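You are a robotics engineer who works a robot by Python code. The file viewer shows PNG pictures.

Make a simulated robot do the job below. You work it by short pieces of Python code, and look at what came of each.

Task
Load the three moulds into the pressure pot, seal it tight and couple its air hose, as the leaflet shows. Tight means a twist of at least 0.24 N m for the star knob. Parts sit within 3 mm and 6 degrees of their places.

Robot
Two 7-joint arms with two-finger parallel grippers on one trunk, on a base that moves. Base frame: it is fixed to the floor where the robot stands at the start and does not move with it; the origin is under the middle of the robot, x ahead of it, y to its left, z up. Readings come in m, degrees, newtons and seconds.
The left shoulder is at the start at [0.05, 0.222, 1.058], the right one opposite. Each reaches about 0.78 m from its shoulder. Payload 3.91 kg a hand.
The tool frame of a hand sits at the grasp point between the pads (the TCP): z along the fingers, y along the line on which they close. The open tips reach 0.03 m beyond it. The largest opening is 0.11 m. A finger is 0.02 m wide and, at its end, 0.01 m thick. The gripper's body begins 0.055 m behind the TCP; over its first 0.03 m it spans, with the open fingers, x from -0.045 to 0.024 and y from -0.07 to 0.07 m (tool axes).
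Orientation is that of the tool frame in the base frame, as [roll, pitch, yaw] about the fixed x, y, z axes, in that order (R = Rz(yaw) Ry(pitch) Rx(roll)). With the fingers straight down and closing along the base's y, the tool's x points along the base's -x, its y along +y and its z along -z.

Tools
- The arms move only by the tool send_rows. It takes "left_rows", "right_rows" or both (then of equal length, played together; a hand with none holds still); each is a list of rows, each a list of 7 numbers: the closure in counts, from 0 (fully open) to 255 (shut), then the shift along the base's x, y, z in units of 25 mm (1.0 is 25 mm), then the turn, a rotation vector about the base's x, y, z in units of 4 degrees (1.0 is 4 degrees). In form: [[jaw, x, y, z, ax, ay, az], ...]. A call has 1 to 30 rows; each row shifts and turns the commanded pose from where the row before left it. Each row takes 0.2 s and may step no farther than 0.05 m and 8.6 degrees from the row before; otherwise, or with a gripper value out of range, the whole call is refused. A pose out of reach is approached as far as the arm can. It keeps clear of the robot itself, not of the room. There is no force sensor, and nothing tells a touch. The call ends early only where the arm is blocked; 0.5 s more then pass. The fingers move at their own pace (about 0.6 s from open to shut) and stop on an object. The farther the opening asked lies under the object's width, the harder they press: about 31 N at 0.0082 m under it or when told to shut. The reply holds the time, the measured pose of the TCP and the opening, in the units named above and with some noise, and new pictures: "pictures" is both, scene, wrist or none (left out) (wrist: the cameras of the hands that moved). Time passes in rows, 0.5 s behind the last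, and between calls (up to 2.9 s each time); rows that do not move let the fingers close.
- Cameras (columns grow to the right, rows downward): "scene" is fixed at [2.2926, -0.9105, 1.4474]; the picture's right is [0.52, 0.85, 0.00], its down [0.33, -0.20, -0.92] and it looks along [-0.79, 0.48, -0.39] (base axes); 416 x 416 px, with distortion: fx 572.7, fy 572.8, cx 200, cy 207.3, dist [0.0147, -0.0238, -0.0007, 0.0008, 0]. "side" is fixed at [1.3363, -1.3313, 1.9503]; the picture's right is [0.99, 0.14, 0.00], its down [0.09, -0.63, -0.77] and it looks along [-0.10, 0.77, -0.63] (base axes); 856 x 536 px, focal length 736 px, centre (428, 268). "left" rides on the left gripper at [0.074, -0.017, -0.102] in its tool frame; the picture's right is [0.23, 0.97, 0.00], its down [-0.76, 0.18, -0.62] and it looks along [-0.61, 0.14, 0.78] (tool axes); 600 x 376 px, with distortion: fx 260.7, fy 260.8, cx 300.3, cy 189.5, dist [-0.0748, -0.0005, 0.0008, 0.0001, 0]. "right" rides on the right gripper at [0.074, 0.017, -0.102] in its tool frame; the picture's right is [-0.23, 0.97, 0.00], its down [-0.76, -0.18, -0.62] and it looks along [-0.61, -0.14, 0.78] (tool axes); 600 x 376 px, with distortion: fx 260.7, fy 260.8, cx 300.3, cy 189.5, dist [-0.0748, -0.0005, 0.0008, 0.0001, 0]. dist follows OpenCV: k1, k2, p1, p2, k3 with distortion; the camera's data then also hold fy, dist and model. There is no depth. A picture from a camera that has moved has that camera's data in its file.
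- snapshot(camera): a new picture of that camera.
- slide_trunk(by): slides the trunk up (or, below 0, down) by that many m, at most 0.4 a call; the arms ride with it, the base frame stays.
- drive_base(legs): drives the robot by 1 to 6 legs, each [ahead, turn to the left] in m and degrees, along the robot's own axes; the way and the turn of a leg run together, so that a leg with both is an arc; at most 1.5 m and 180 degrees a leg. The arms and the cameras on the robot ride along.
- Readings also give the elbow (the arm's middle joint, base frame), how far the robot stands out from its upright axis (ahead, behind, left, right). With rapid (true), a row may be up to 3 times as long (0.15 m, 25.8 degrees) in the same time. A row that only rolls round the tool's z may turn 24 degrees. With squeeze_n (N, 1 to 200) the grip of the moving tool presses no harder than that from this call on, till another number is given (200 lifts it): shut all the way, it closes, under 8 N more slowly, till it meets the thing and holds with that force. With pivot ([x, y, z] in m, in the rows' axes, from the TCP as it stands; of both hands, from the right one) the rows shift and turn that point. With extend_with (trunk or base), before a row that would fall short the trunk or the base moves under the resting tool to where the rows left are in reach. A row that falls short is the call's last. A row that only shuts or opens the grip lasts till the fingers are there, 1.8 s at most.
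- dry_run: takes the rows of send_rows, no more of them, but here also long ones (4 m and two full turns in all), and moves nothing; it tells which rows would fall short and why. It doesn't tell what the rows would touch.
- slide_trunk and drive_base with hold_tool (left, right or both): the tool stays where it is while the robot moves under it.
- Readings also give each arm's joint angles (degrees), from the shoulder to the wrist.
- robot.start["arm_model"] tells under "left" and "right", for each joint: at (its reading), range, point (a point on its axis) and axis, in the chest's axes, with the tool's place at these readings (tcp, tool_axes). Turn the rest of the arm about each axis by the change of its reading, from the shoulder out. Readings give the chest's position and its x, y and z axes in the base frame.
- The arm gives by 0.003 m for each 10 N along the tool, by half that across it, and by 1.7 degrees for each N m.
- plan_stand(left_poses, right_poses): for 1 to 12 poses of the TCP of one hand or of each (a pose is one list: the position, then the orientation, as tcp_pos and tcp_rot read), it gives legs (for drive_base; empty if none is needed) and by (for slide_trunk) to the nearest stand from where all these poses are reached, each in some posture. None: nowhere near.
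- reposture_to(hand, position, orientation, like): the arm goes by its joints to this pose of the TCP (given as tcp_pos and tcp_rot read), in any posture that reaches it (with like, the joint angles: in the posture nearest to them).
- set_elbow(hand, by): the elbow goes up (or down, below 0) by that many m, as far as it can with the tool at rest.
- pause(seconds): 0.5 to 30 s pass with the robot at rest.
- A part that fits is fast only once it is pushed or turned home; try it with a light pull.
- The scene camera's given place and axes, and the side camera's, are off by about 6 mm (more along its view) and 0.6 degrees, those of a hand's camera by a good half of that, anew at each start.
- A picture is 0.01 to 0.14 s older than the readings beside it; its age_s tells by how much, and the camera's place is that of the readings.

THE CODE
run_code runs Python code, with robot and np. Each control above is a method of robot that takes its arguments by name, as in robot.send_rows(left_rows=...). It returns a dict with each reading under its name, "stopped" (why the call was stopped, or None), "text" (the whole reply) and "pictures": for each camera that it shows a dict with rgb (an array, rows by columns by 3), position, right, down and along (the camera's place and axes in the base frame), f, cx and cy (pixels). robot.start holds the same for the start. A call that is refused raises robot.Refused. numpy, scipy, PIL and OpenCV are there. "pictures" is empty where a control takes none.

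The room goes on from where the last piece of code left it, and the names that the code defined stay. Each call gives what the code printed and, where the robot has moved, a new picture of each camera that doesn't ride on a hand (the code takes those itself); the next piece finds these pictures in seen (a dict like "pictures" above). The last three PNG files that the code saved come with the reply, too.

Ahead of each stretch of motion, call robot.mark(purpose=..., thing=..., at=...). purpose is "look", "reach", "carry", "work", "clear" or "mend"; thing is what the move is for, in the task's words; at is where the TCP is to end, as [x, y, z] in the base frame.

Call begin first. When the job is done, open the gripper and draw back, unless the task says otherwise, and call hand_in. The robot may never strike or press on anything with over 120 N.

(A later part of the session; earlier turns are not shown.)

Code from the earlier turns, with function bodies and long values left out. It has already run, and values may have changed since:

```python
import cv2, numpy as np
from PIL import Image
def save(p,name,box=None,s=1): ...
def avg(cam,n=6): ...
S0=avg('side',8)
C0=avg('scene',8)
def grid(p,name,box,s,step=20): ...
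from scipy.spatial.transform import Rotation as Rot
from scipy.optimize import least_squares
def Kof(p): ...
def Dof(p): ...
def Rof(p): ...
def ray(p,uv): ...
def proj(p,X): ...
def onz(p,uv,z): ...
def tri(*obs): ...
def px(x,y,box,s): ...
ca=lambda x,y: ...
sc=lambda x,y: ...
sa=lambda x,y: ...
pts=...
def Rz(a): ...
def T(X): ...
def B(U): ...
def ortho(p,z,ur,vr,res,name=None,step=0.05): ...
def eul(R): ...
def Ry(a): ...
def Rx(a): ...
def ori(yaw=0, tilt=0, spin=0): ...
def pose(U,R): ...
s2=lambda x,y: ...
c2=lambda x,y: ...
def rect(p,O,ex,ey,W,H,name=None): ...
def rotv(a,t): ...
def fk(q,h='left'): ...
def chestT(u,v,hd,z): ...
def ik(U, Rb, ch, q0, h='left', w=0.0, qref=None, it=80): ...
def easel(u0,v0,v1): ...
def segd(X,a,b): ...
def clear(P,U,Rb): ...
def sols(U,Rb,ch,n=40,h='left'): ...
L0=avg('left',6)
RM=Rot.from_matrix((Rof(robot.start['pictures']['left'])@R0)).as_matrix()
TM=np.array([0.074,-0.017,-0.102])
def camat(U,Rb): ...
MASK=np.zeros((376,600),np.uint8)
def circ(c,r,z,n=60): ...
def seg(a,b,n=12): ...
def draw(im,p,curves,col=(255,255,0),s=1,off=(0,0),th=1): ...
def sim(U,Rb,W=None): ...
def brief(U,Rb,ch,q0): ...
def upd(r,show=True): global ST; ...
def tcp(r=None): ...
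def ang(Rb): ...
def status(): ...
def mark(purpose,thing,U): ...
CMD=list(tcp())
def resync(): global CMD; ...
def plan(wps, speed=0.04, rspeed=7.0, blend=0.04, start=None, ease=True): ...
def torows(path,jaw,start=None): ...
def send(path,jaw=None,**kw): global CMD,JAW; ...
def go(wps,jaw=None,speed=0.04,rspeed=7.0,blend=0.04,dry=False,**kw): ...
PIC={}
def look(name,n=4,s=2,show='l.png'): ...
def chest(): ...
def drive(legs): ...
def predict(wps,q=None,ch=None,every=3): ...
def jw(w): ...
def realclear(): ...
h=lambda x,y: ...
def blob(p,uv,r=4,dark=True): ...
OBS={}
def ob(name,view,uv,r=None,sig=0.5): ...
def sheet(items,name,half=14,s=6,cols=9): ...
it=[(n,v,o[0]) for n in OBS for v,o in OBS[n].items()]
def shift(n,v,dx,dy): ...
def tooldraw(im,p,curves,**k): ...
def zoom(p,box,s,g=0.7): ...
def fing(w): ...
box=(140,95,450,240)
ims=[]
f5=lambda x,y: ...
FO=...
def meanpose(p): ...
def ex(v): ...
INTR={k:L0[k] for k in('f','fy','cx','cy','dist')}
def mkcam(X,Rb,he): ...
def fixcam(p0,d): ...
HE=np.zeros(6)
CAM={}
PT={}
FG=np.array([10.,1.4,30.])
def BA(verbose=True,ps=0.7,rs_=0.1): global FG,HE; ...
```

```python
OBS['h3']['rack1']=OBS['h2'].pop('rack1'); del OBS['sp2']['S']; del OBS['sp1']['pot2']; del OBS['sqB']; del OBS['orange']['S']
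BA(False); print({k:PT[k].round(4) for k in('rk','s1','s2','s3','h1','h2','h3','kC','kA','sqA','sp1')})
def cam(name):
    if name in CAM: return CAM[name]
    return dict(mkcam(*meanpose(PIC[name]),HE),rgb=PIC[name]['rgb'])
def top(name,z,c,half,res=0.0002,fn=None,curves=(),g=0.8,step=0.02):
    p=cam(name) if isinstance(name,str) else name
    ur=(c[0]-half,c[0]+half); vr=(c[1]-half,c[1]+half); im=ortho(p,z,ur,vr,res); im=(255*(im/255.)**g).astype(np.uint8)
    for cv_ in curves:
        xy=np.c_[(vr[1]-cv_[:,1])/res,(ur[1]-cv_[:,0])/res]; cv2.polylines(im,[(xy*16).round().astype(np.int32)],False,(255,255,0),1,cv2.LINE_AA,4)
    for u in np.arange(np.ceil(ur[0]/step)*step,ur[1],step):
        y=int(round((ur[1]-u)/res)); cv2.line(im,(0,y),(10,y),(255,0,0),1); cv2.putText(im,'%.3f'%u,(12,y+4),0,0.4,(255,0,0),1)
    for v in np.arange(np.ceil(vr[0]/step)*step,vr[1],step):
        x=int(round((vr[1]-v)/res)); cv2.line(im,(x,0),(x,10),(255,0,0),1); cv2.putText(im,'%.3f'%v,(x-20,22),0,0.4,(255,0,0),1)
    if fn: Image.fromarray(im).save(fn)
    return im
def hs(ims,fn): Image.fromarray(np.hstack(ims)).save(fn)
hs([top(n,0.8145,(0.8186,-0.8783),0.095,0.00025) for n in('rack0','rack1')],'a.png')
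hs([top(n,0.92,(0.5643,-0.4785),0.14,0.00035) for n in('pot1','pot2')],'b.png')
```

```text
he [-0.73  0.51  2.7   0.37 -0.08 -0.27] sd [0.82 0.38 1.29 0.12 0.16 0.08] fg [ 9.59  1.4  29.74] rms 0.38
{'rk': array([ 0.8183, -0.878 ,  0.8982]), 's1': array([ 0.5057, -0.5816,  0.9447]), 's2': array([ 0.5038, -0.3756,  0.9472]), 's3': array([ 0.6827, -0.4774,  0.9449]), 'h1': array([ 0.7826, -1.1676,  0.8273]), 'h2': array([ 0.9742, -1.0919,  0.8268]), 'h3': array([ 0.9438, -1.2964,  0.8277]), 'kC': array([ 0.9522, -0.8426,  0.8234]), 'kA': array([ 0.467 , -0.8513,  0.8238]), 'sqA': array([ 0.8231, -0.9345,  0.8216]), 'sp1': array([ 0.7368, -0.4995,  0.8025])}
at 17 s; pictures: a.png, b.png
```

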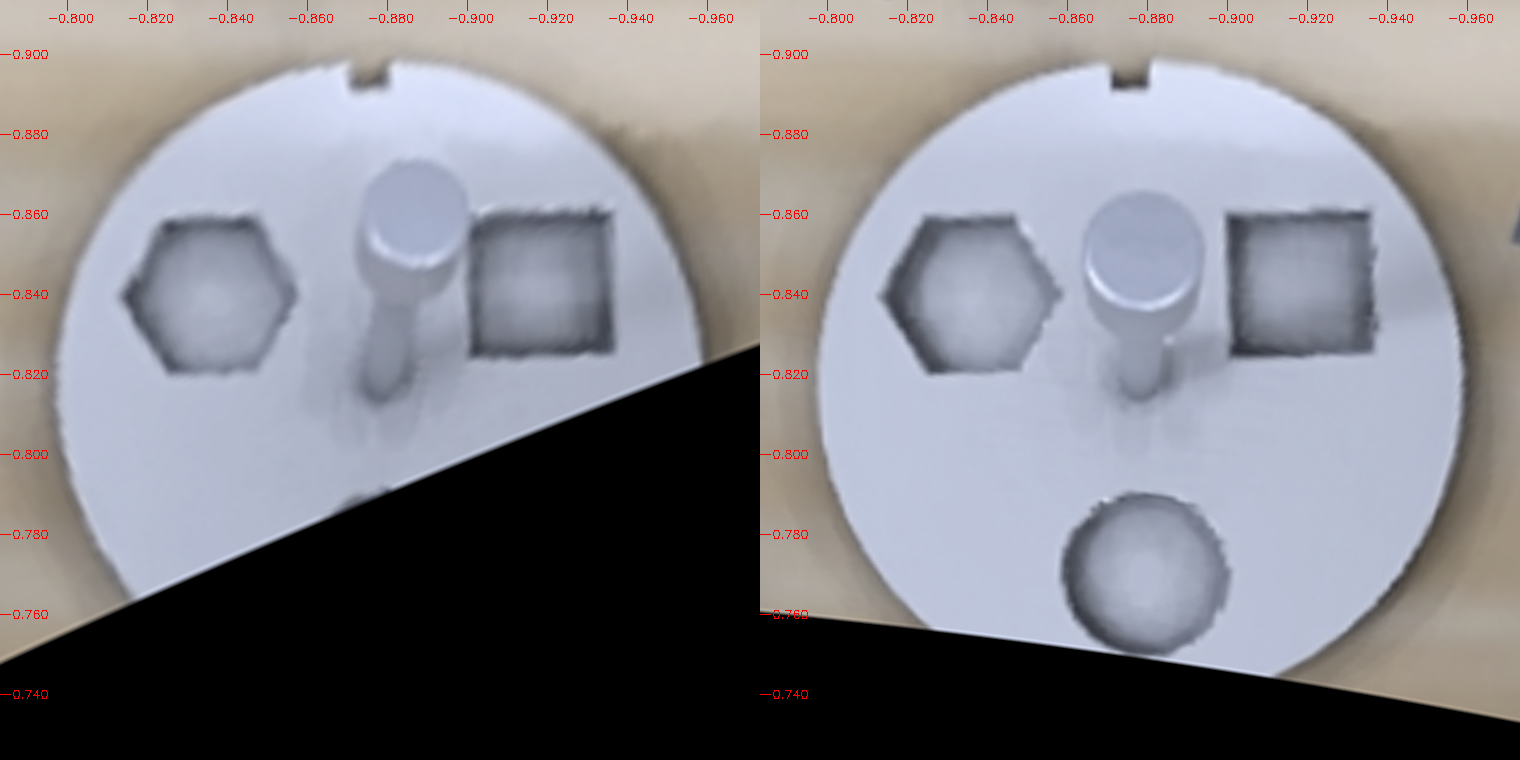

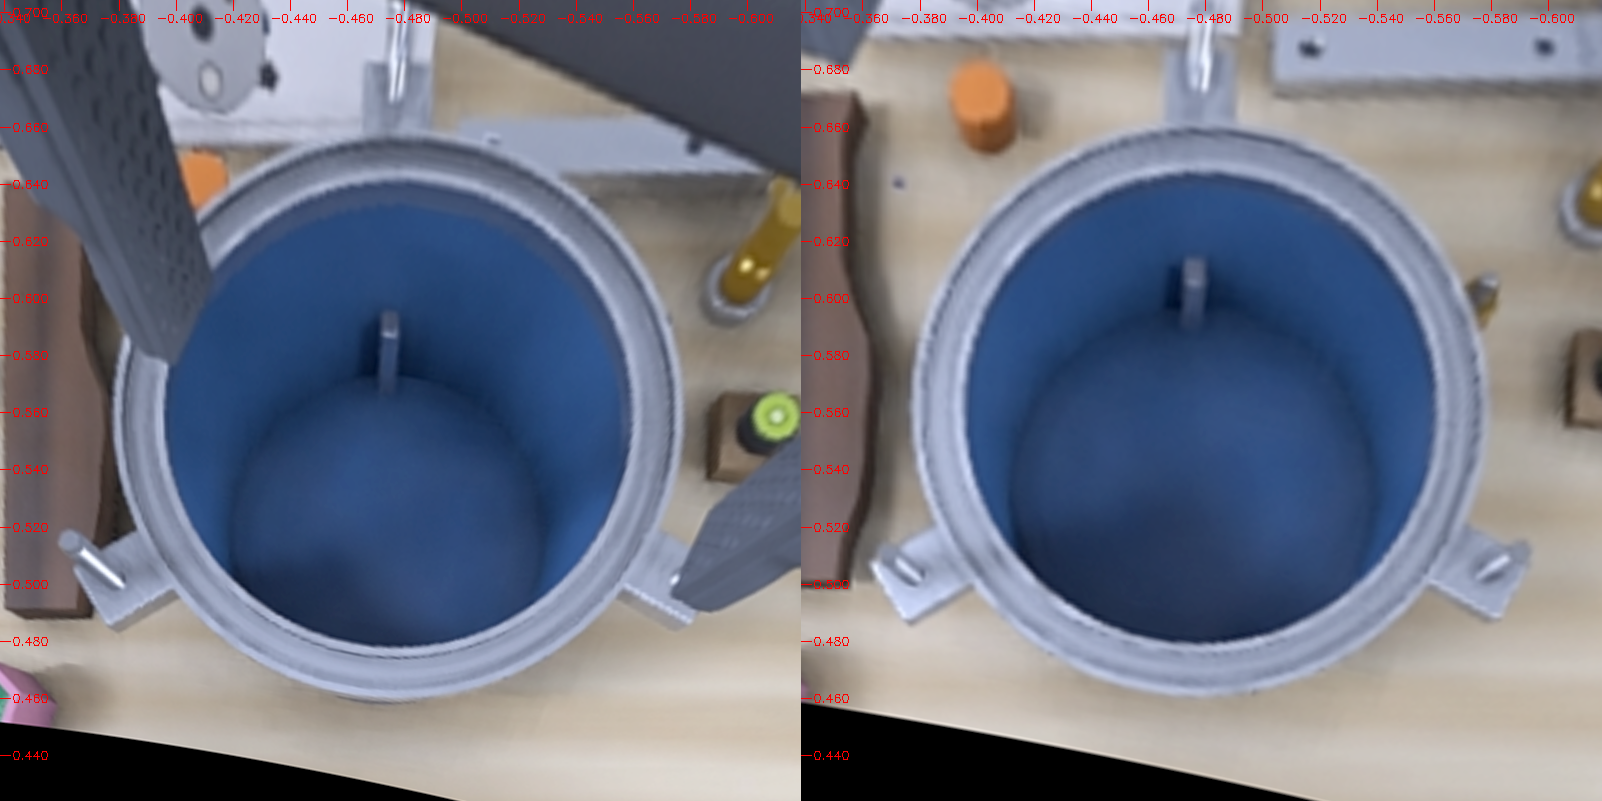

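```python
from scipy.ndimage import map_coordinates, gaussian_filter
def chan(p,kind):
    I=p['rgb'].astype(float)
    if callable(kind): return kind(I)
    return {'gray':I.mean(2),'R':I[...,0],'G':I[...,1],'B':I[...,2],'BR':I[...,2]-I[...,0],'RG':I[...,0]-I[...,1]}[kind]
def efit(model,x0,specs,rng=(4,3,2,2),prior=None,verbose=True,thr=3):
    # model(x)-> dict name: (N,3) curve in table axes, ccw from above; specs: (cam,name,channel,sign(out-in),maskfn or None)
    x=np.array(x0,float); ims=[gaussian_filter(chan(s[0],s[2]),0.6) for s in specs]
    for k in rng:
        cur=model(x); tg=[]
        for s,I in zip(specs,ims):
            p=s[0]; C=cur[s[1]]; uv=proj(p,B(C)); t=np.gradient(C,axis=0); n3=np.c_[t[:,1],-t[:,0],0*t[:,0]]; n3/=np.linalg.norm(n3,axis=1)[:,None]+1e-12
            ti=np.gradient(uv,axis=0); n=np.c_[ti[:,1],-ti[:,0]]; n/=np.linalg.norm(n,axis=1)[:,None]+1e-12
            n*=np.sign(((proj(p,B(C+1e-3*n3))-uv)*n).sum(1))[:,None]
            ds=np.arange(-k-0.5,k+0.51,0.125); Q=uv[:,None]+ds[None,:,None]*n[:,None]
            v=map_coordinates(I,[Q[...,1],Q[...,0]],order=3,mode='nearest'); g=(v[:,8:]-v[:,:-8]); dd=ds[4:-4]
            g=g*s[3] if s[3] else np.abs(g); j=g.argmax(1); gm=g.max(1); H,W=I.shape
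            ok=(gm>thr)&(j>0)&(j<len(dd)-1)&(uv[:,0]>3)&(uv[:,0]<W-4)&(uv[:,1]>3)&(uv[:,1]<H-4)
            if len(s)>4 and s[4] is not None: ok&=s[4](C,uv)
            tg.append((ok,uv+dd[j][:,None]*n,n))
        def res(x):
            cur=model(x); r=[((proj(s[0],B(cur[s[1]]))-q)*n).sum(1)[ok] for s,(ok,q,n) in zip(specs,tg)]
            if prior is not None: r.append(np.atleast_1d(prior(x)))
            return np.concatenate(r)
        sol=least_squares(res,x,loss='cauchy',f_scale=0.4,x_scale='jac'); x=sol.x
    if verbose: print('fit',x.round(4),'n',[int(t[0].sum()) for t in tg],'med',np.median(np.abs(sol.fun)).round(2))
    return x
def poly(c,r,n,a0,z,m=10,trim=0.15):
    # regular n-gon, apothem r, a face normal at a0 deg; separate sides
    out=[]; hl=r*np.tan(np.pi/n)
    for i in range(n):
        a=np.radians(a0)+2*np.pi*i/n; d=np.array([np.cos(a),np.sin(a)]); t=np.array([-d[1],d[0]])
        out.append(np.c_[np.array(c[:2])+r*d+np.linspace(-hl,hl,m)[:,None]*(1-2*trim)*t,np.full(m,z)])
    return out
def dirv(a): return np.array([np.cos(np.radians(a)),np.sin(np.radians(a))])
def rackm(x):
    c=x[:2]; z=x[2]; a=x[4]; d={'o':circ(c,x[3],z,120),'r':circ(c+x[5]*dirv(a+180),x[6],z,40)}
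    for i,s in enumerate(poly(c+x[5]*dirv(a+60),x[7],6,a,z)): d['h%d'%i]=s
    for i,s in enumerate(poly(c+x[5]*dirv(a-60),x[8],4,a,z)): d['s%d'%i]=s
    return d
sp=[]
for n in('rack0','rack1'):
    sp.append((cam(n),'o','BR',-1)); sp+=[(cam(n),k,'gray',1) for k in['r']+['h%d'%i for i in range(6)]+['s%d'%i for i in range(4)]]
XR=efit(rackm,[0.8186,-0.8783,0.8145,0.0805,-1.5+3,0.048,0.0205,0.0195,0.018],sp)
def potm(x): return {'i':circ(x[:2],x[3],x[2],120)}
def nofinger(C,uv): return MASKD[np.clip(uv[:,1].astype(int),0,375),np.clip(uv[:,0].astype(int),0,599)]==0
MASKD=cv2.dilate(MASK,np.ones((9,9),np.uint8))
XP=efit(potm,[0.564,-0.4783,0.913,0.084],[(cam('pot1'),'i','R',1,nofinger),(cam('pot2'),'i','R',1,nofinger),(cam('S'),'i','R',1)])
XP2=efit(potm,XP,[(cam('pot1'),'i','R',1,nofinger),(cam('pot2'),'i','R',1,nofinger)])
hs([top(n,XR[2],XR[:2],0.095,0.00025,curves=rackm(XR).values()) for n in('rack0','rack1')],'a.png')
hs([top(n,XP[2],XP[:2],0.135,0.00035,curves=potm(XP).values()) for n in('pot1','pot2')],'b.png')
```

```text
fit [ 0.818  -0.8781  0.8133  0.0811  2.0051  0.0478  0.0207  0.0197  0.0182] n [68, 0, 10, 10, 10, 10, 10, 10, 10, 10, 10, 10, 94, 34, 10, 10, 10, 10, 10, 10, 10, 10, 10, 10] med 0.13
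fit [ 0.5643 -0.4783  0.9123  0.0847] n [110, 121, 121] med 0.13
fit [ 0.5641 -0.4782  0.9129  0.0845] n [110, 121] med 0.13
at 17 s; pictures: a.png, b.png
```

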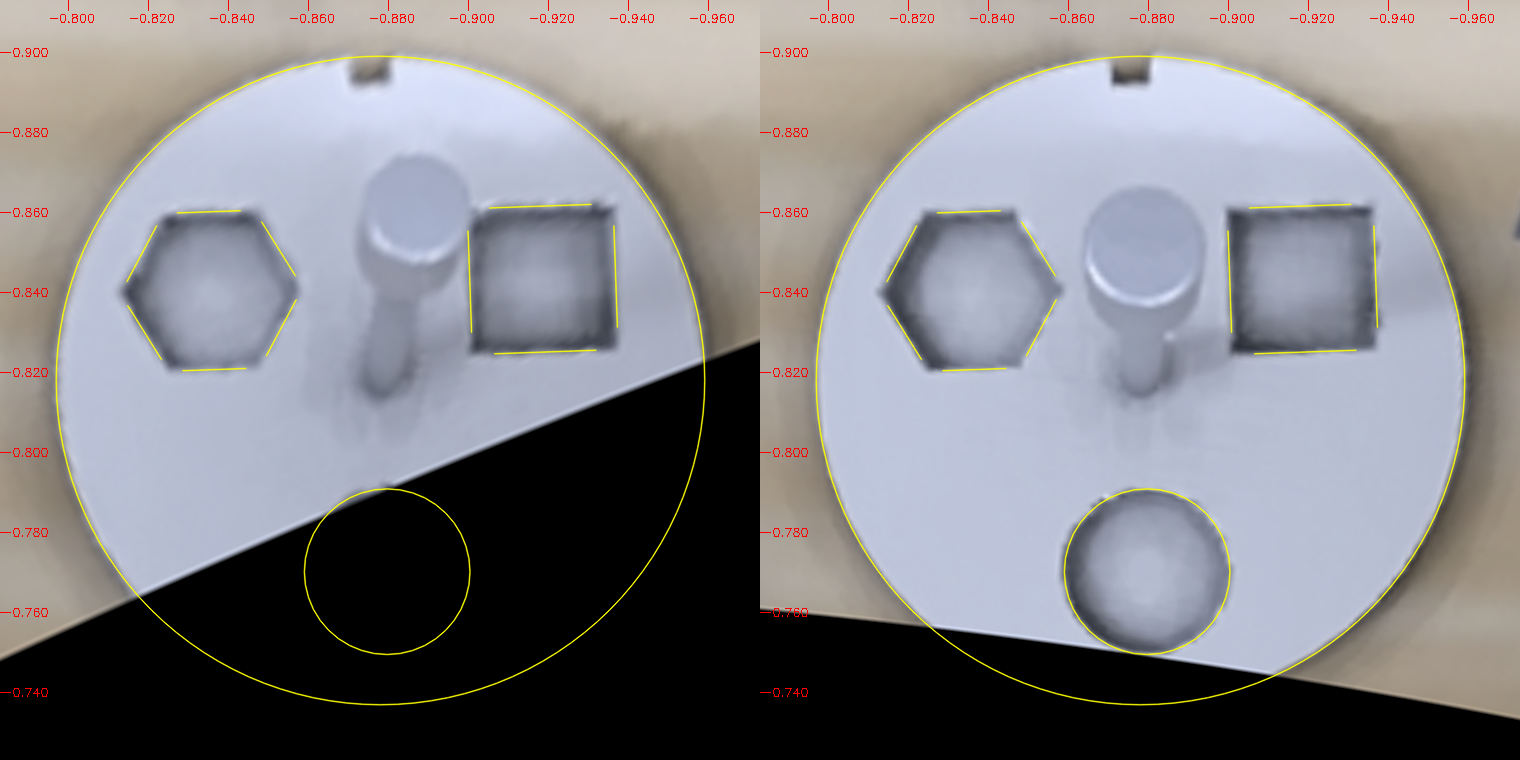

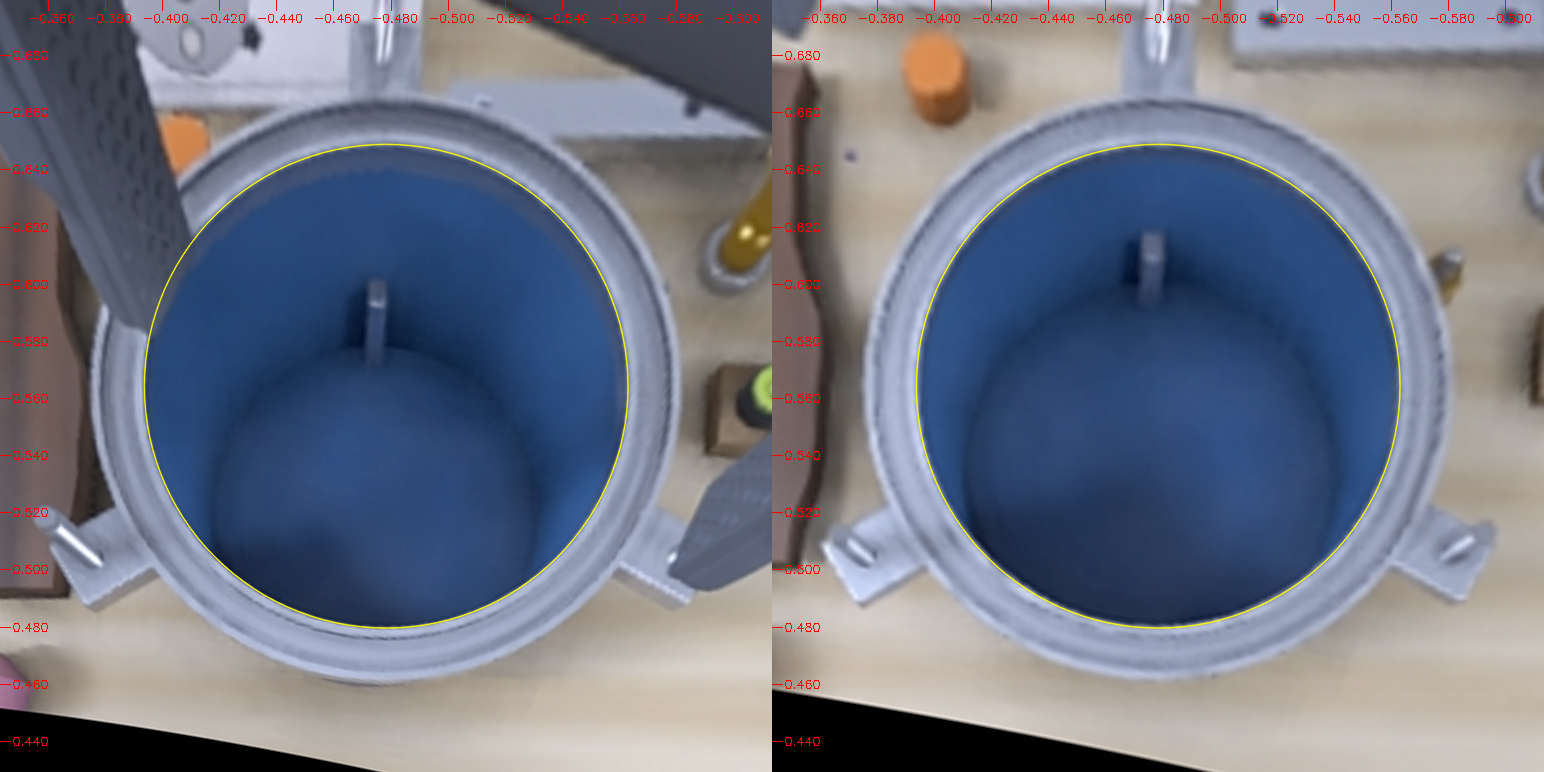

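```python
def truepose(name):
    p=cam(name); Rb=Rot.from_matrix(Rof(p).T@(RM@ex(HE[3:]).T)).as_matrix(); return T(p['position']-Rb@(TM+HE[:3]/1000)),Rb
kt=lambda p,x,y,z,c,half,res: proj(cam(p),B((c[0]+half-y*res,c[1]+half-x*res,z)))[0]
for lab,a,b in(('key top',(377,287),(1153-772,240)),('key foot',(374,367),(1150-772,307))):
    print(lab,T(tri((cam('pot1'),kt('pot1',*a,XP[2],XP[:2],0.135,0.00035)),(cam('pot2'),kt('pot2',*b,XP[2],XP[:2],0.135,0.00035)))[0]))
U,Rb=truepose('rack1'); OFF=U-CMD[0]; print(U,ang(Rb),OFF)
CMD=[U,Rb]   # from now on CMD holds the best estimate of the true pose
def hold(n,jaw,**kw): return send([(CMD[0].copy(),CMD[1].copy())]*n,jaw,**kw)
G=np.array([0.8182,-0.878,0.900])
mark('reach','mould rack',G)
r=go([(G+[0,0,0.04],ori(-22)),(G,ori(-22))],jaw=jw(0.045),speed=0.03)
if r: look('rack2',4); realclear()
```

```text
key top [ 0.647  -0.4784  0.8494]
key foot [ 0.638  -0.4786  0.8077]
[ 0.8173 -0.8871  0.9928] (np.float64(-21.63023420273219), np.float64(0.2870503050714925), np.float64(-0.15396182694052596)) [ 0.0023 -0.0001  0.0028]
t 18.7 stopped None tcp [ 0.8167 -0.8776  0.898 ] yaw,tu,tv [-22.1  -0.3  -0.2] w 0.045 q [82.6, 83.0, -112.9, 57.1, -72.8, 64.5, -142.6] elb [ 0.669 -0.658  1.206]
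   base [ 0.1544 -0.5675] -89.3 chest [ 0.1526 -0.5627  1.2205]
   err mm [-1.5  0.4 -2. ] rot [-0.2  0.3 -0.1]
    ["left joints allow a turn about the tool's z of: [30.0, -310.0]"]
   cam-derived tcp [ 0.8179 -0.8775  0.8968] [-22.07  -0.23  -0.14]
fk err [-0.4 -0.2 -1.2] {'e1': (0.262, 0.288), 'e2': (0.062, 0.06), 'wall': (0.145, 0.127), 'pot': (0.217, 0.276)}
at 19 s; pictures: scene, side, l.png
```

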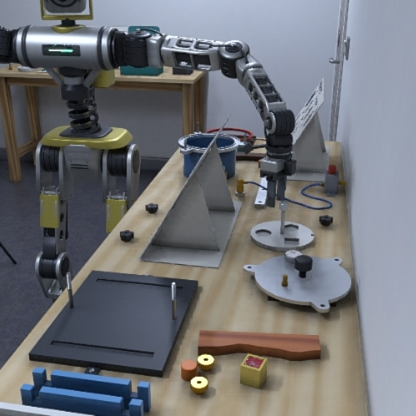

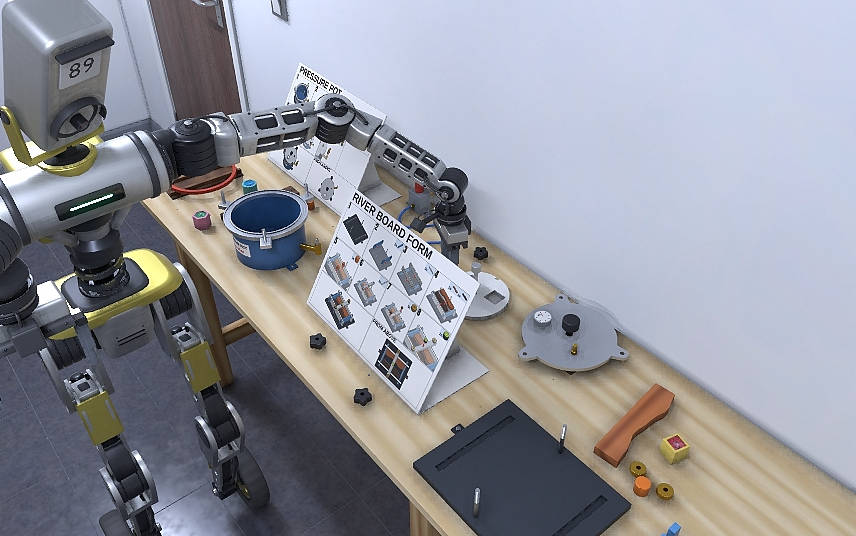

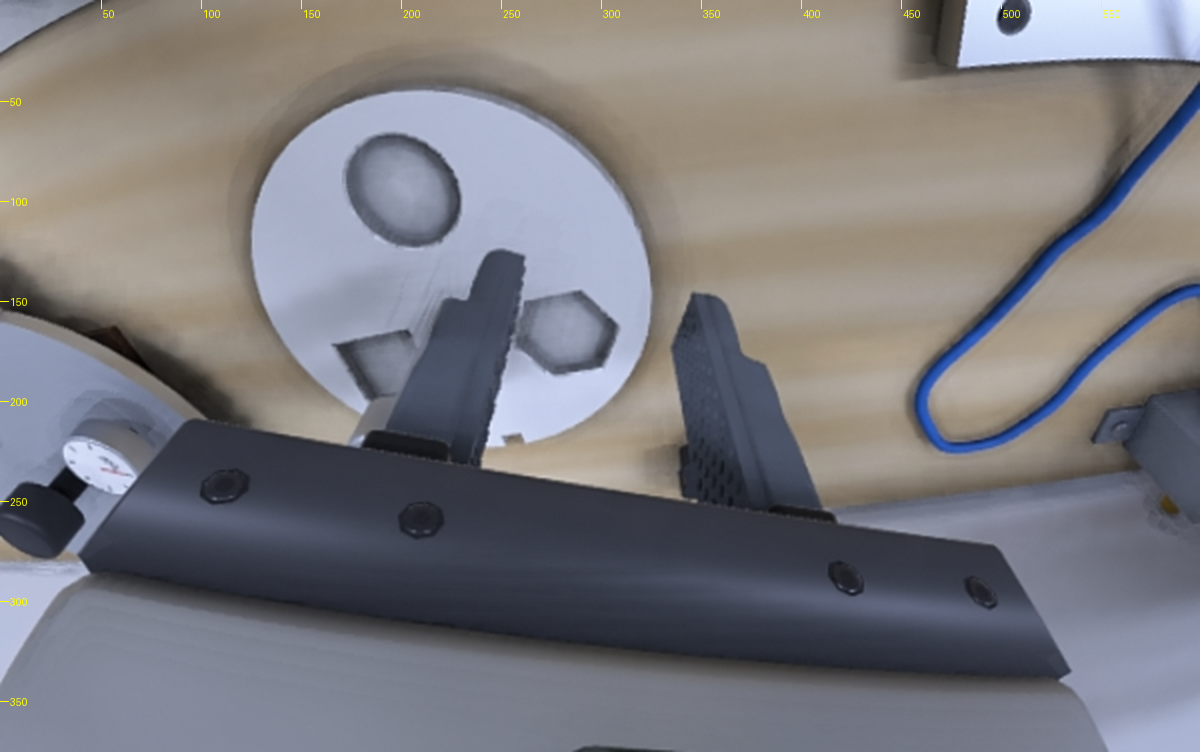

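```python
p=cam('rack2')
c1=T(onz(p,h(403,188),XR[2])); c2=T(onz(p,h(566,331),XR[2])); c3=T(onz(p,h(513,437),XR[2])); print(c1,c2,c3)
a0=np.degrees(np.arctan2(*(c3-c1)[1::-1])); cc=c1[:2]+0.0478*dirv(a0); print(a0,cc)
def rackm2(x): return rackm([x[0],x[1],x[2],XR[3],x[3],*XR[5:]])
def vis2(C,uv): return ~((uv[:,0]>185)&(uv[:,0]<265)&(uv[:,1]>120))&(uv[:,1]<215)
sp=[(p,'o','BR',-1,vis2)]+[(p,k,'gray',1,vis2) for k in['r']+['h%d'%i for i in range(6)]+['s%d'%i for i in range(4)]]
X2=efit(rackm2,[*cc,XR[2],a0],sp)
top('rack2',X2[2],X2[:2],0.13,0.0003,'a.png',curves=rackm2(X2).values())
def fixed(n='S',k=4):
    q=avg('side' if n=='S' else 'scene',k); return dict(CAM[n],rgb=q['rgb'])
def over(p,box,s,curves,fn=None,g=0.8):
    im=draw(zoom(p,box,s,g),p,curves,s=s,off=box[:2])
    if fn: Image.fromarray(im).save(fn)
    return im
cs=list(rackm2(X2).values())+[circ(X2,0.0105,0.898)]
hs([over(fixed('C'),(230,150,340,270),7,cs),over(fixed('S'),(420,210,530,330),7,cs)],'b.png')
```

```text
[ 0.7906 -0.9459  0.8133] [ 0.8587 -0.9     0.8133] [ 0.9159 -0.938   0.8133]
3.6009115628441943 [ 0.8383 -0.9429]
fit [ 0.8404 -0.9433  0.8131  4.0427] n [81, 33, 10, 10, 10, 10, 0, 6, 0, 0, 5, 10] med 0.26
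at 19 s; pictures: a.png, b.png
```

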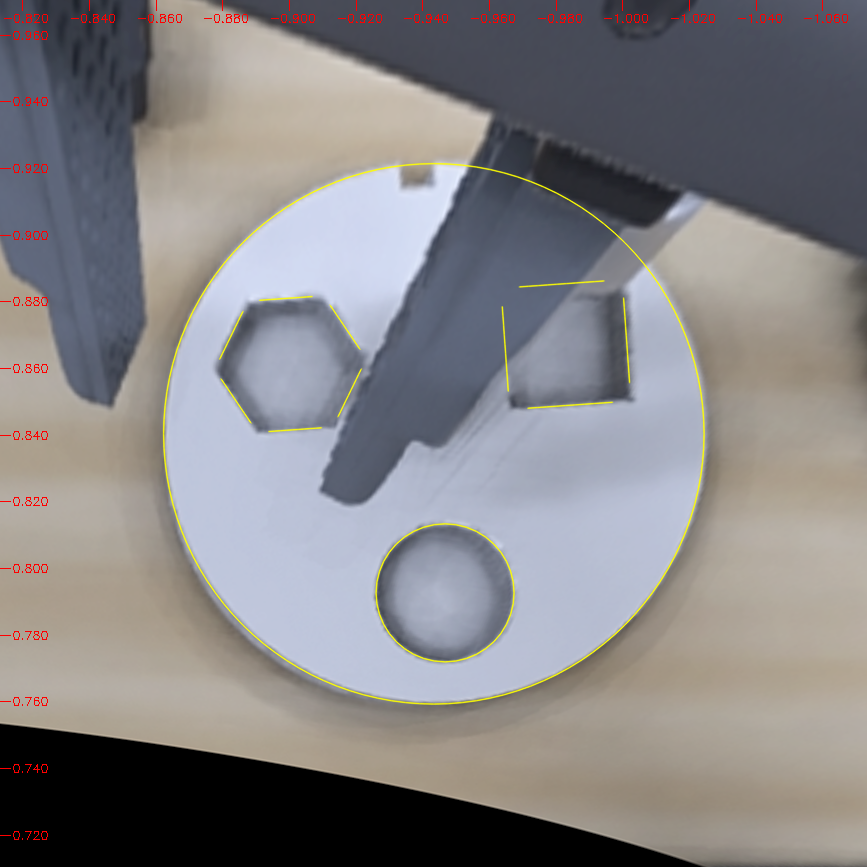

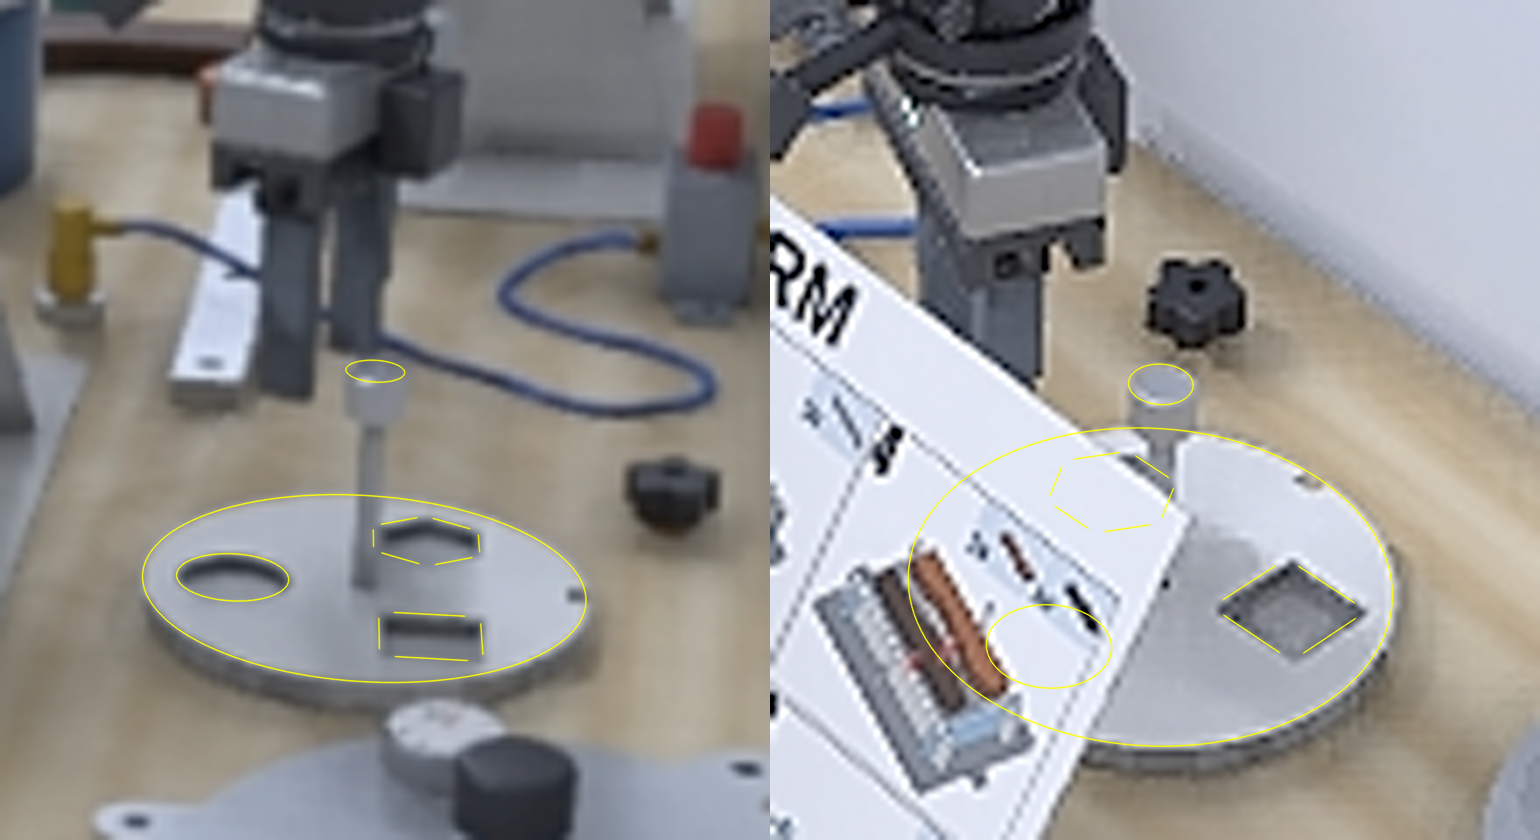

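```python
G=np.array([X2[0],X2[1],0.900])
c,Rc=chest(); 
q=predict([((0.8395,-0.877,0.955),ori(-22))])
q=predict([],q=q) if False else q
ch2=(c+[0.0008,-0.068,0],Rc)
for z in(0.955,0.93,0.90): q=brief(G+[0,0,z-0.9],ori(-22),ch2,q)
mark('mend','mould rack',G)
r=go([((0.820,-0.877,0.935),ori(-22)),((0.8395,-0.877,0.955),ori(-22))],jaw=jw(0.06),speed=0.03)
if r and not r['stopped']:
    drive([[0.066,0]]); look('rack3',4); realclear()
```

```text
[ 0.84  -0.877  0.955] [  90.   85. -109.   54.  -79.   75. -145.] err 0.0000 elbow [ 0.67  -0.653  1.214] {'e1': 0.262, 'e2': 0.072, 'wall': 0.105, 'pot': 0.221}
[  90.   85. -109.   54.  -79.   75. -145.] err 0.0000 elbow [ 0.671 -0.72   1.214] {'e1': 0.303, 'e2': 0.073, 'wall': 0.104, 'pot': 0.238}
[  87.   83. -111.   52.  -75.   71. -146.] err 0.0000 elbow [ 0.67  -0.728  1.21 ] {'e1': 0.307, 'e2': 0.073, 'wall': 0.104, 'pot': 0.237}
[  81.   80. -113.   49.  -69.   66. -149.] err 0.0000 elbow [ 0.667 -0.741  1.202] {'e1': 0.313, 'e2': 0.066, 'wall': 0.104, 'pot': 0.237}
t 19.9 stopped None tcp [ 0.8386 -0.8783  0.9523] yaw,tu,tv [-22.1   -0.39  -0.17] w 0.0598 q [88.6, 84.6, -107.4, 53.6, -78.3, 74.9, -145.5] elb [ 0.669 -0.657  1.212]
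   base [ 0.1544 -0.5675] -89.3 chest [ 0.1526 -0.5627  1.2205]
   err mm [-0.9 -1.3 -2.7] rot [-0.17  0.39 -0.1 ]
    ["left joints allow a turn about the tool's z of: [20.0, -310.0]"]
t 21.2 stopped None tcp [ 0.839  -0.9421  0.9522] yaw,tu,tv [-22.1   -0.26  -0.11] w 0.0598 q [88.6, 84.8, -107.4, 53.8, -78.4, 74.9, -145.4] elb [ 0.671 -0.721  1.213]
   base [ 0.1546 -0.6282] -89.5 chest [ 0.154  -0.6289  1.2208]
   cam-derived tcp [ 0.841  -0.9428  0.9524] [-22.13  -0.28  -0.02]
fk err [ 0.8 -0.4 -0.1] {'e1': (0.302, 0.353), 'e2': (0.089, 0.072), 'wall': (0.121, 0.105), 'pot': (0.237, 0.355)}
at 21 s; pictures: scene, side, l.png
```

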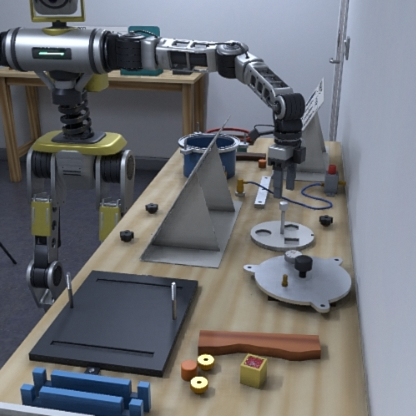

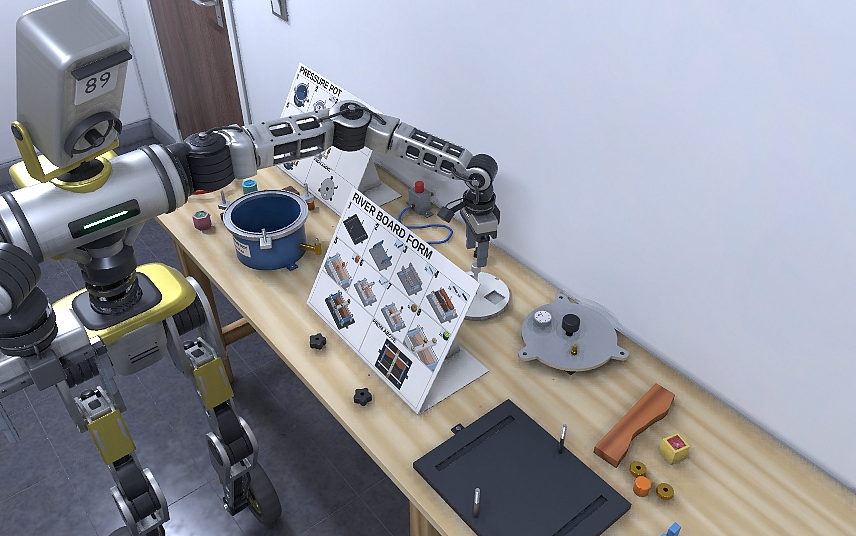

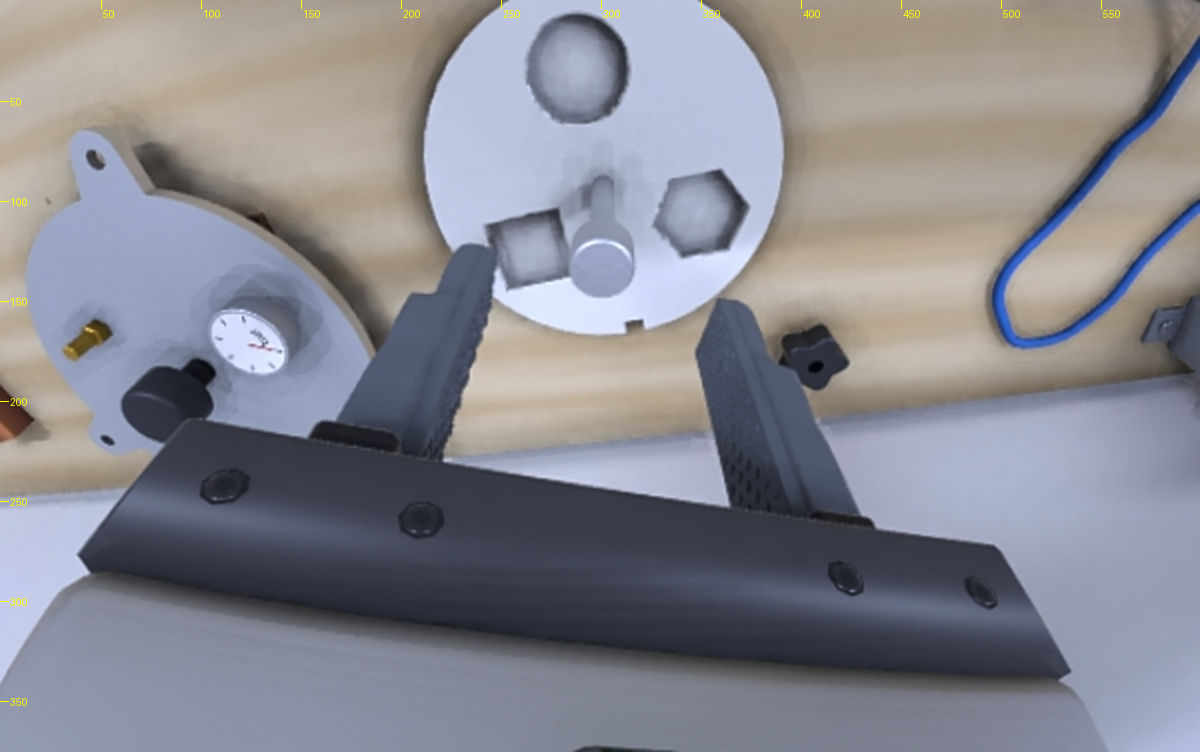

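```python
p=cam('rack3')
def vis3(C,uv): return ~((uv[:,0]<250)&(uv[:,1]>118))&~((uv[:,0]>345)&(uv[:,1]>145))&~((abs(uv[:,0]-301)<18)&(uv[:,1]>85)&(uv[:,1]<150))
RS=lambda p,vis:[(p,'o','BR',-1,vis)]+[(p,k,'gray',1,vis) for k in['r']+['h%d'%i for i in range(6)]+['s%d'%i for i in range(4)]]
X3=efit(rackm2,X2,RS(p,vis3))
U,Rb=truepose('rack3'); CMD=[U,Rb]; print(U)
G=np.array([X3[0],X3[1],0.900])
mark('reach','mould rack',G)
r=go([(G,ori(-22))],jaw=jw(0.04),speed=0.022)
if r: look('rack4',3)
```

```text
fit [ 0.8408 -0.9432  0.8131  4.0187] n [83, 41, 10, 10, 10, 10, 10, 10, 10, 5, 10, 4] med 0.25
[ 0.84   -0.9424  0.9523]
t 22.3 stopped None tcp [ 0.8407 -0.9432  0.9007] yaw,tu,tv [-22.1  -0.3  -0.2] w 0.0402 q [78.6, 79.9, -110.0, 47.6, -68.9, 66.1, -149.3] elb [ 0.666 -0.742  1.2  ]
   base [ 0.1547 -0.6286] -89.5 chest [ 0.1541 -0.6289  1.2208]
   err mm [-0.1 -0.   0.7] rot [-0.2  0.3 -0.1]
    ["left joints allow a turn about the tool's z of: [20.0, -320.0]"]
   cam-derived tcp [ 0.8401 -0.9418  0.8987] [-22.15  -0.26  -0.08]
at 22 s; pictures: scene, side, l.png
```

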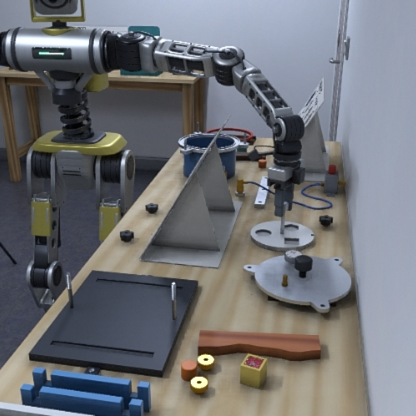

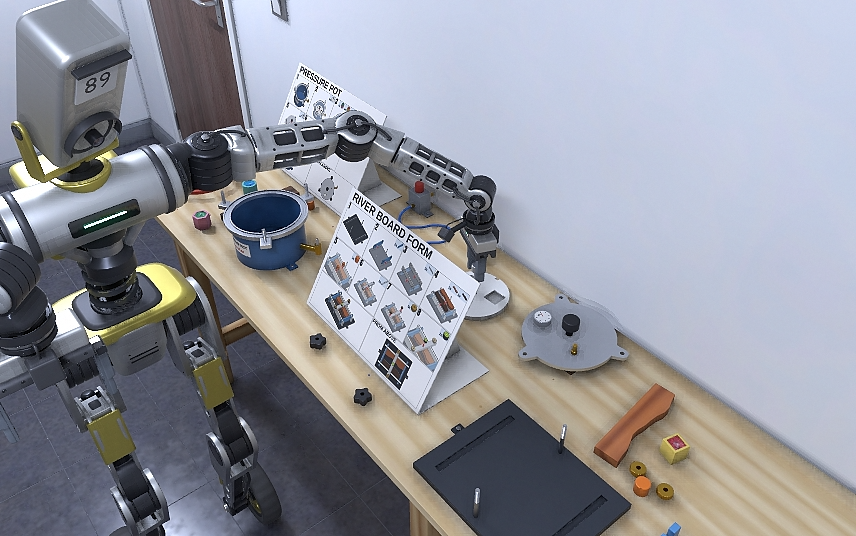

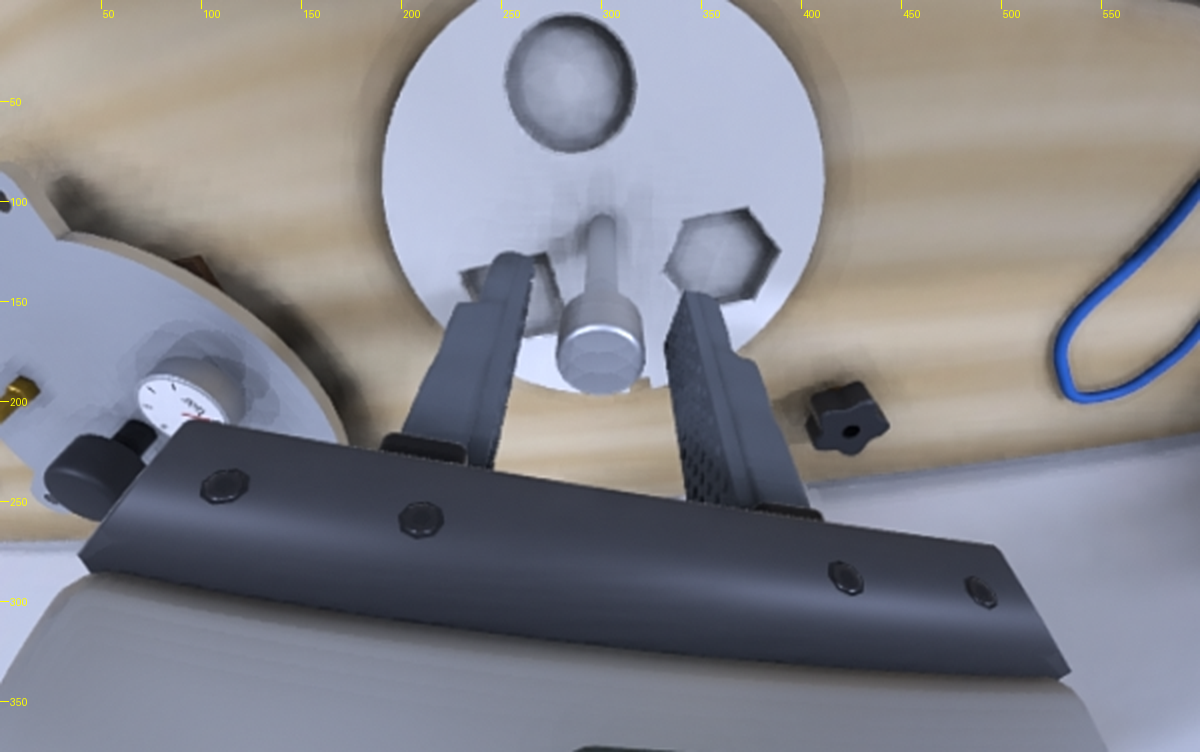

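```python
mark('carry','mould rack',(0.5642,-0.4783,0.907))
r=hold(1,255)
if 0.014<r['left_grip_width']<0.025:
    r=go([((0.835,-0.943,0.97),ori(-22)),((0.81,-0.943,1.12),ori(-23)),((0.76,-0.943,1.205),ori(-24)),((0.575,-0.943,1.21),ori(-25.5))],speed=0.04,blend=0.05)
    if r: look('rack5',4); realclear()
```

```text
t 22.9 stopped None tcp [ 0.8404 -0.9433  0.9005] yaw,tu,tv [-22.2    0.15  -0.17] w 0.0208 q [78.8, 80.1, -110.0, 48.3, -69.6, 65.8, -148.7] elb [ 0.667 -0.737  1.199]
   base [ 0.1547 -0.6286] -89.5 chest [ 0.1541 -0.6289  1.2208]
   err mm [-0.4 -0.1  0.5] rot [-0.17 -0.15 -0.2 ]
    ["left joints allow a turn about the tool's z of: [20.0, -320.0]"]
DRY: left hand would fall short: row 10, 11, 12, 13, 14, 15 (row 10: joint 1, 3, 6 at its end (1 is at the shoulder); short by 0.033 m and 0.0 degrees; another posture of the arm reaches the last pose; with extend_with the robot looks for a place from which the rows are in reach)
at 23 s; pictures: scene, side
```

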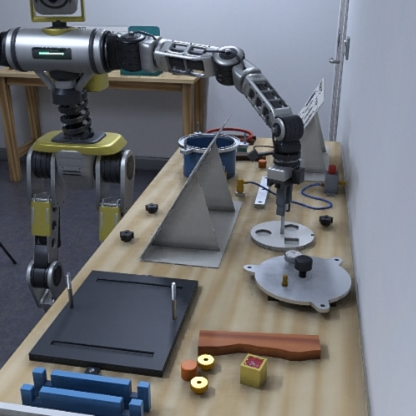

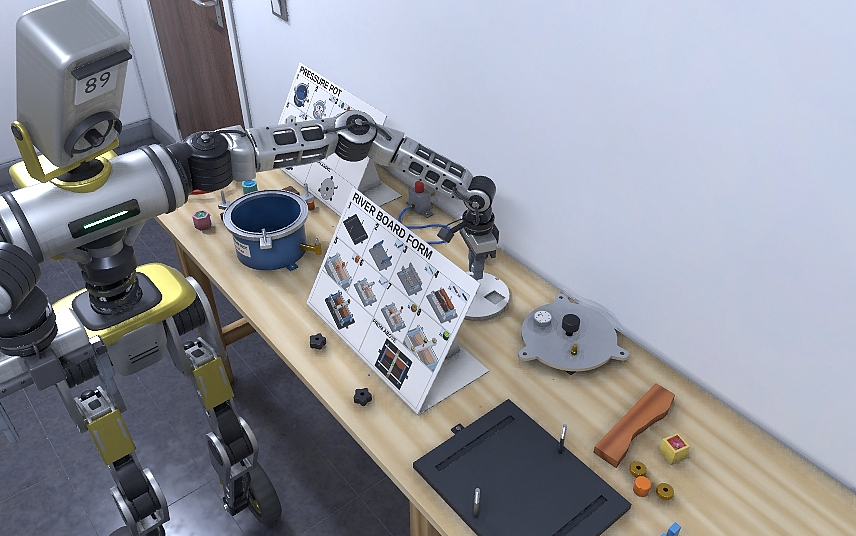

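```python
def onv(p,uv,v):
    o,d=ray(p,uv); o=T(o); d=T(d); return o+d*(v-o[1])/d[1]
f=T(onz(CAM['C'],ca(597,902),0.805)); print('support foot',f,'apex',onv(CAM['C'],ca(483,512),f[1]))
f=T(onz(CAM['C'],ca(673,706),0.805)); print('support foot',f,'apex',onv(CAM['C'],ca(578,358),f[1]))
mark('carry','mould rack',(0.5642,-0.4783,0.907))
r=go([((0.838,-0.943,0.96),ori(-22)),((0.77,-0.943,1.075),ori(-25.5))],speed=0.035,blend=0.05)
if r: look('rack5',4); realclear()
```

```text
support foot [ 0.6955 -1.0542  0.805 ] apex [ 0.639  -1.0542  1.0043]
support foot [ 0.6974 -0.8024  0.805 ] apex [ 0.6403 -0.8024  1.0076]
t 24.9 stopped None tcp [ 0.7678 -0.9434  1.0763] yaw,tu,tv [-25.5    0.09  -0.04] w 0.0208 q [98.5, 93.8, -89.1, 79.4, -92.3, 98.9, -130.7] elb [ 0.677 -0.672  1.222]
   base [ 0.1546 -0.6285] -89.5 chest [ 0.1541 -0.6289  1.2208]
   err mm [-2.2 -0.4  1.3] rot [-0.04 -0.09 -0.  ]
    ["left joints allow a turn about the tool's z of: [40.0, -300.0]"]
   cam-derived tcp [ 0.7707 -0.9436  1.0757] [-25.41   0.01  -0.03]
fk err [ 1.5  0.1 -0.5] {'e1': (0.28, 0.388), 'e2': (0.101, 0.08), 'wall': (0.193, 0.174), 'pot': (0.234, 0.386)}
at 25 s; pictures: scene, side, l.png
```

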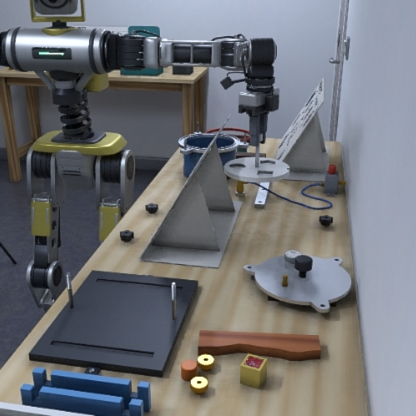

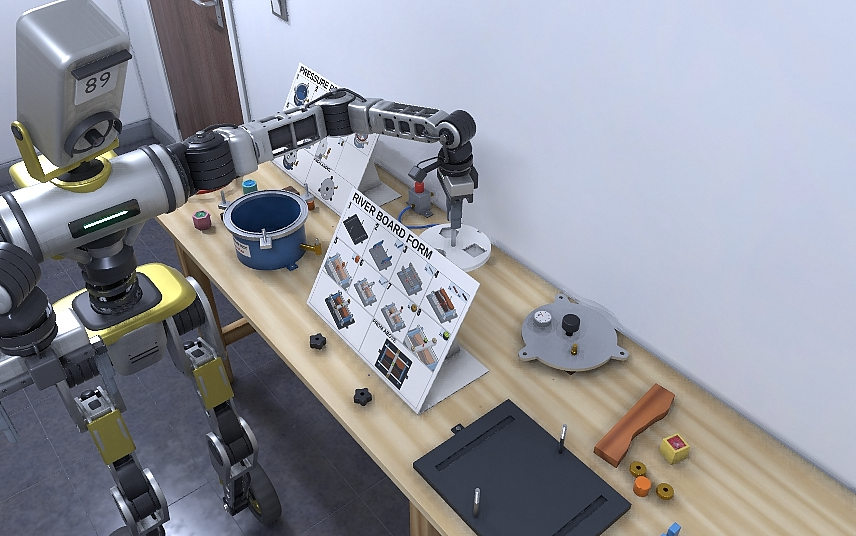

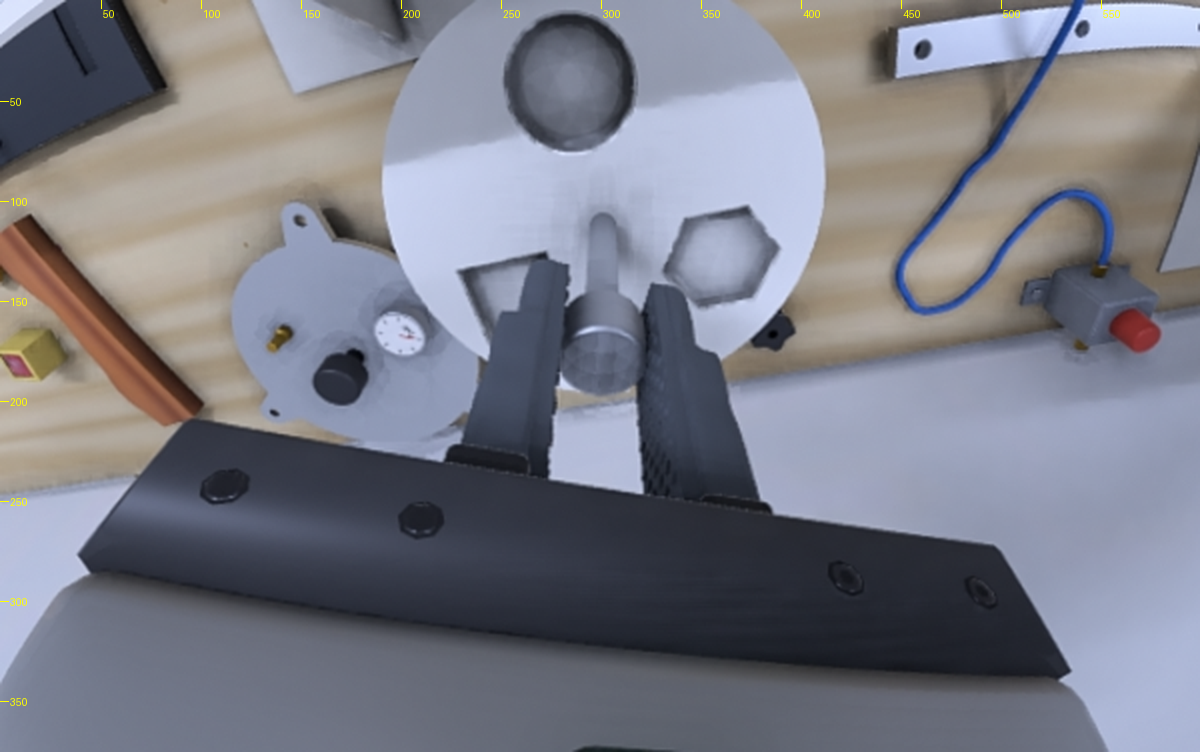

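```python
mark('carry','mould rack',(0.5642,-0.4783,0.907))
drive([[-0.46,0]])
r=go([((0.60,-0.4783,1.075),ori(-25.5)),((0.5642,-0.4783,1.05),ori(-25.5)),((0.5642,-0.4783,1.025),ori(-25.5))],speed=0.035,blend=0.03)
if r: look('rack6',4); realclear()
```

```text
t 27.8 stopped None tcp [ 0.765  -0.4859  1.0758] yaw,tu,tv [-25.5    0.09  -0.04] w 0.0208 q [98.5, 93.7, -89.1, 79.3, -92.3, 98.9, -130.8] elb [ 0.668 -0.215  1.219]
   base [ 0.1514 -0.1693] -89.1 chest [ 0.1495 -0.1722  1.2217]
t 30.5 stopped None tcp [ 0.5649 -0.4774  1.0248] yaw,tu,tv [-25.5    0.09  -0.04] w 0.0208 q [88.9, 95.0, -90.1, 121.2, -90.6, 88.8, -89.9] elb [ 0.671 -0.209  1.222]
   base [ 0.1515 -0.1687] -89.1 chest [ 0.1501 -0.1697  1.2211]
   err mm [ 0.7  0.9 -0.2] rot [-0.04 -0.09 -0.  ]
    ["left joints allow a turn about the tool's z of: [80.0, -260.0]"]
   cam-derived tcp [ 0.5655 -0.4787  1.0257] [-25.49   0.17  -0.04]
fk err [-0.2  0.6  0.7] {'e1': (0.243, 0.255), 'e2': (0.218, 0.18), 'wall': (0.291, 0.377), 'pot': (0.155, 0.142)}
at 31 s; pictures: scene, side, l.png
```

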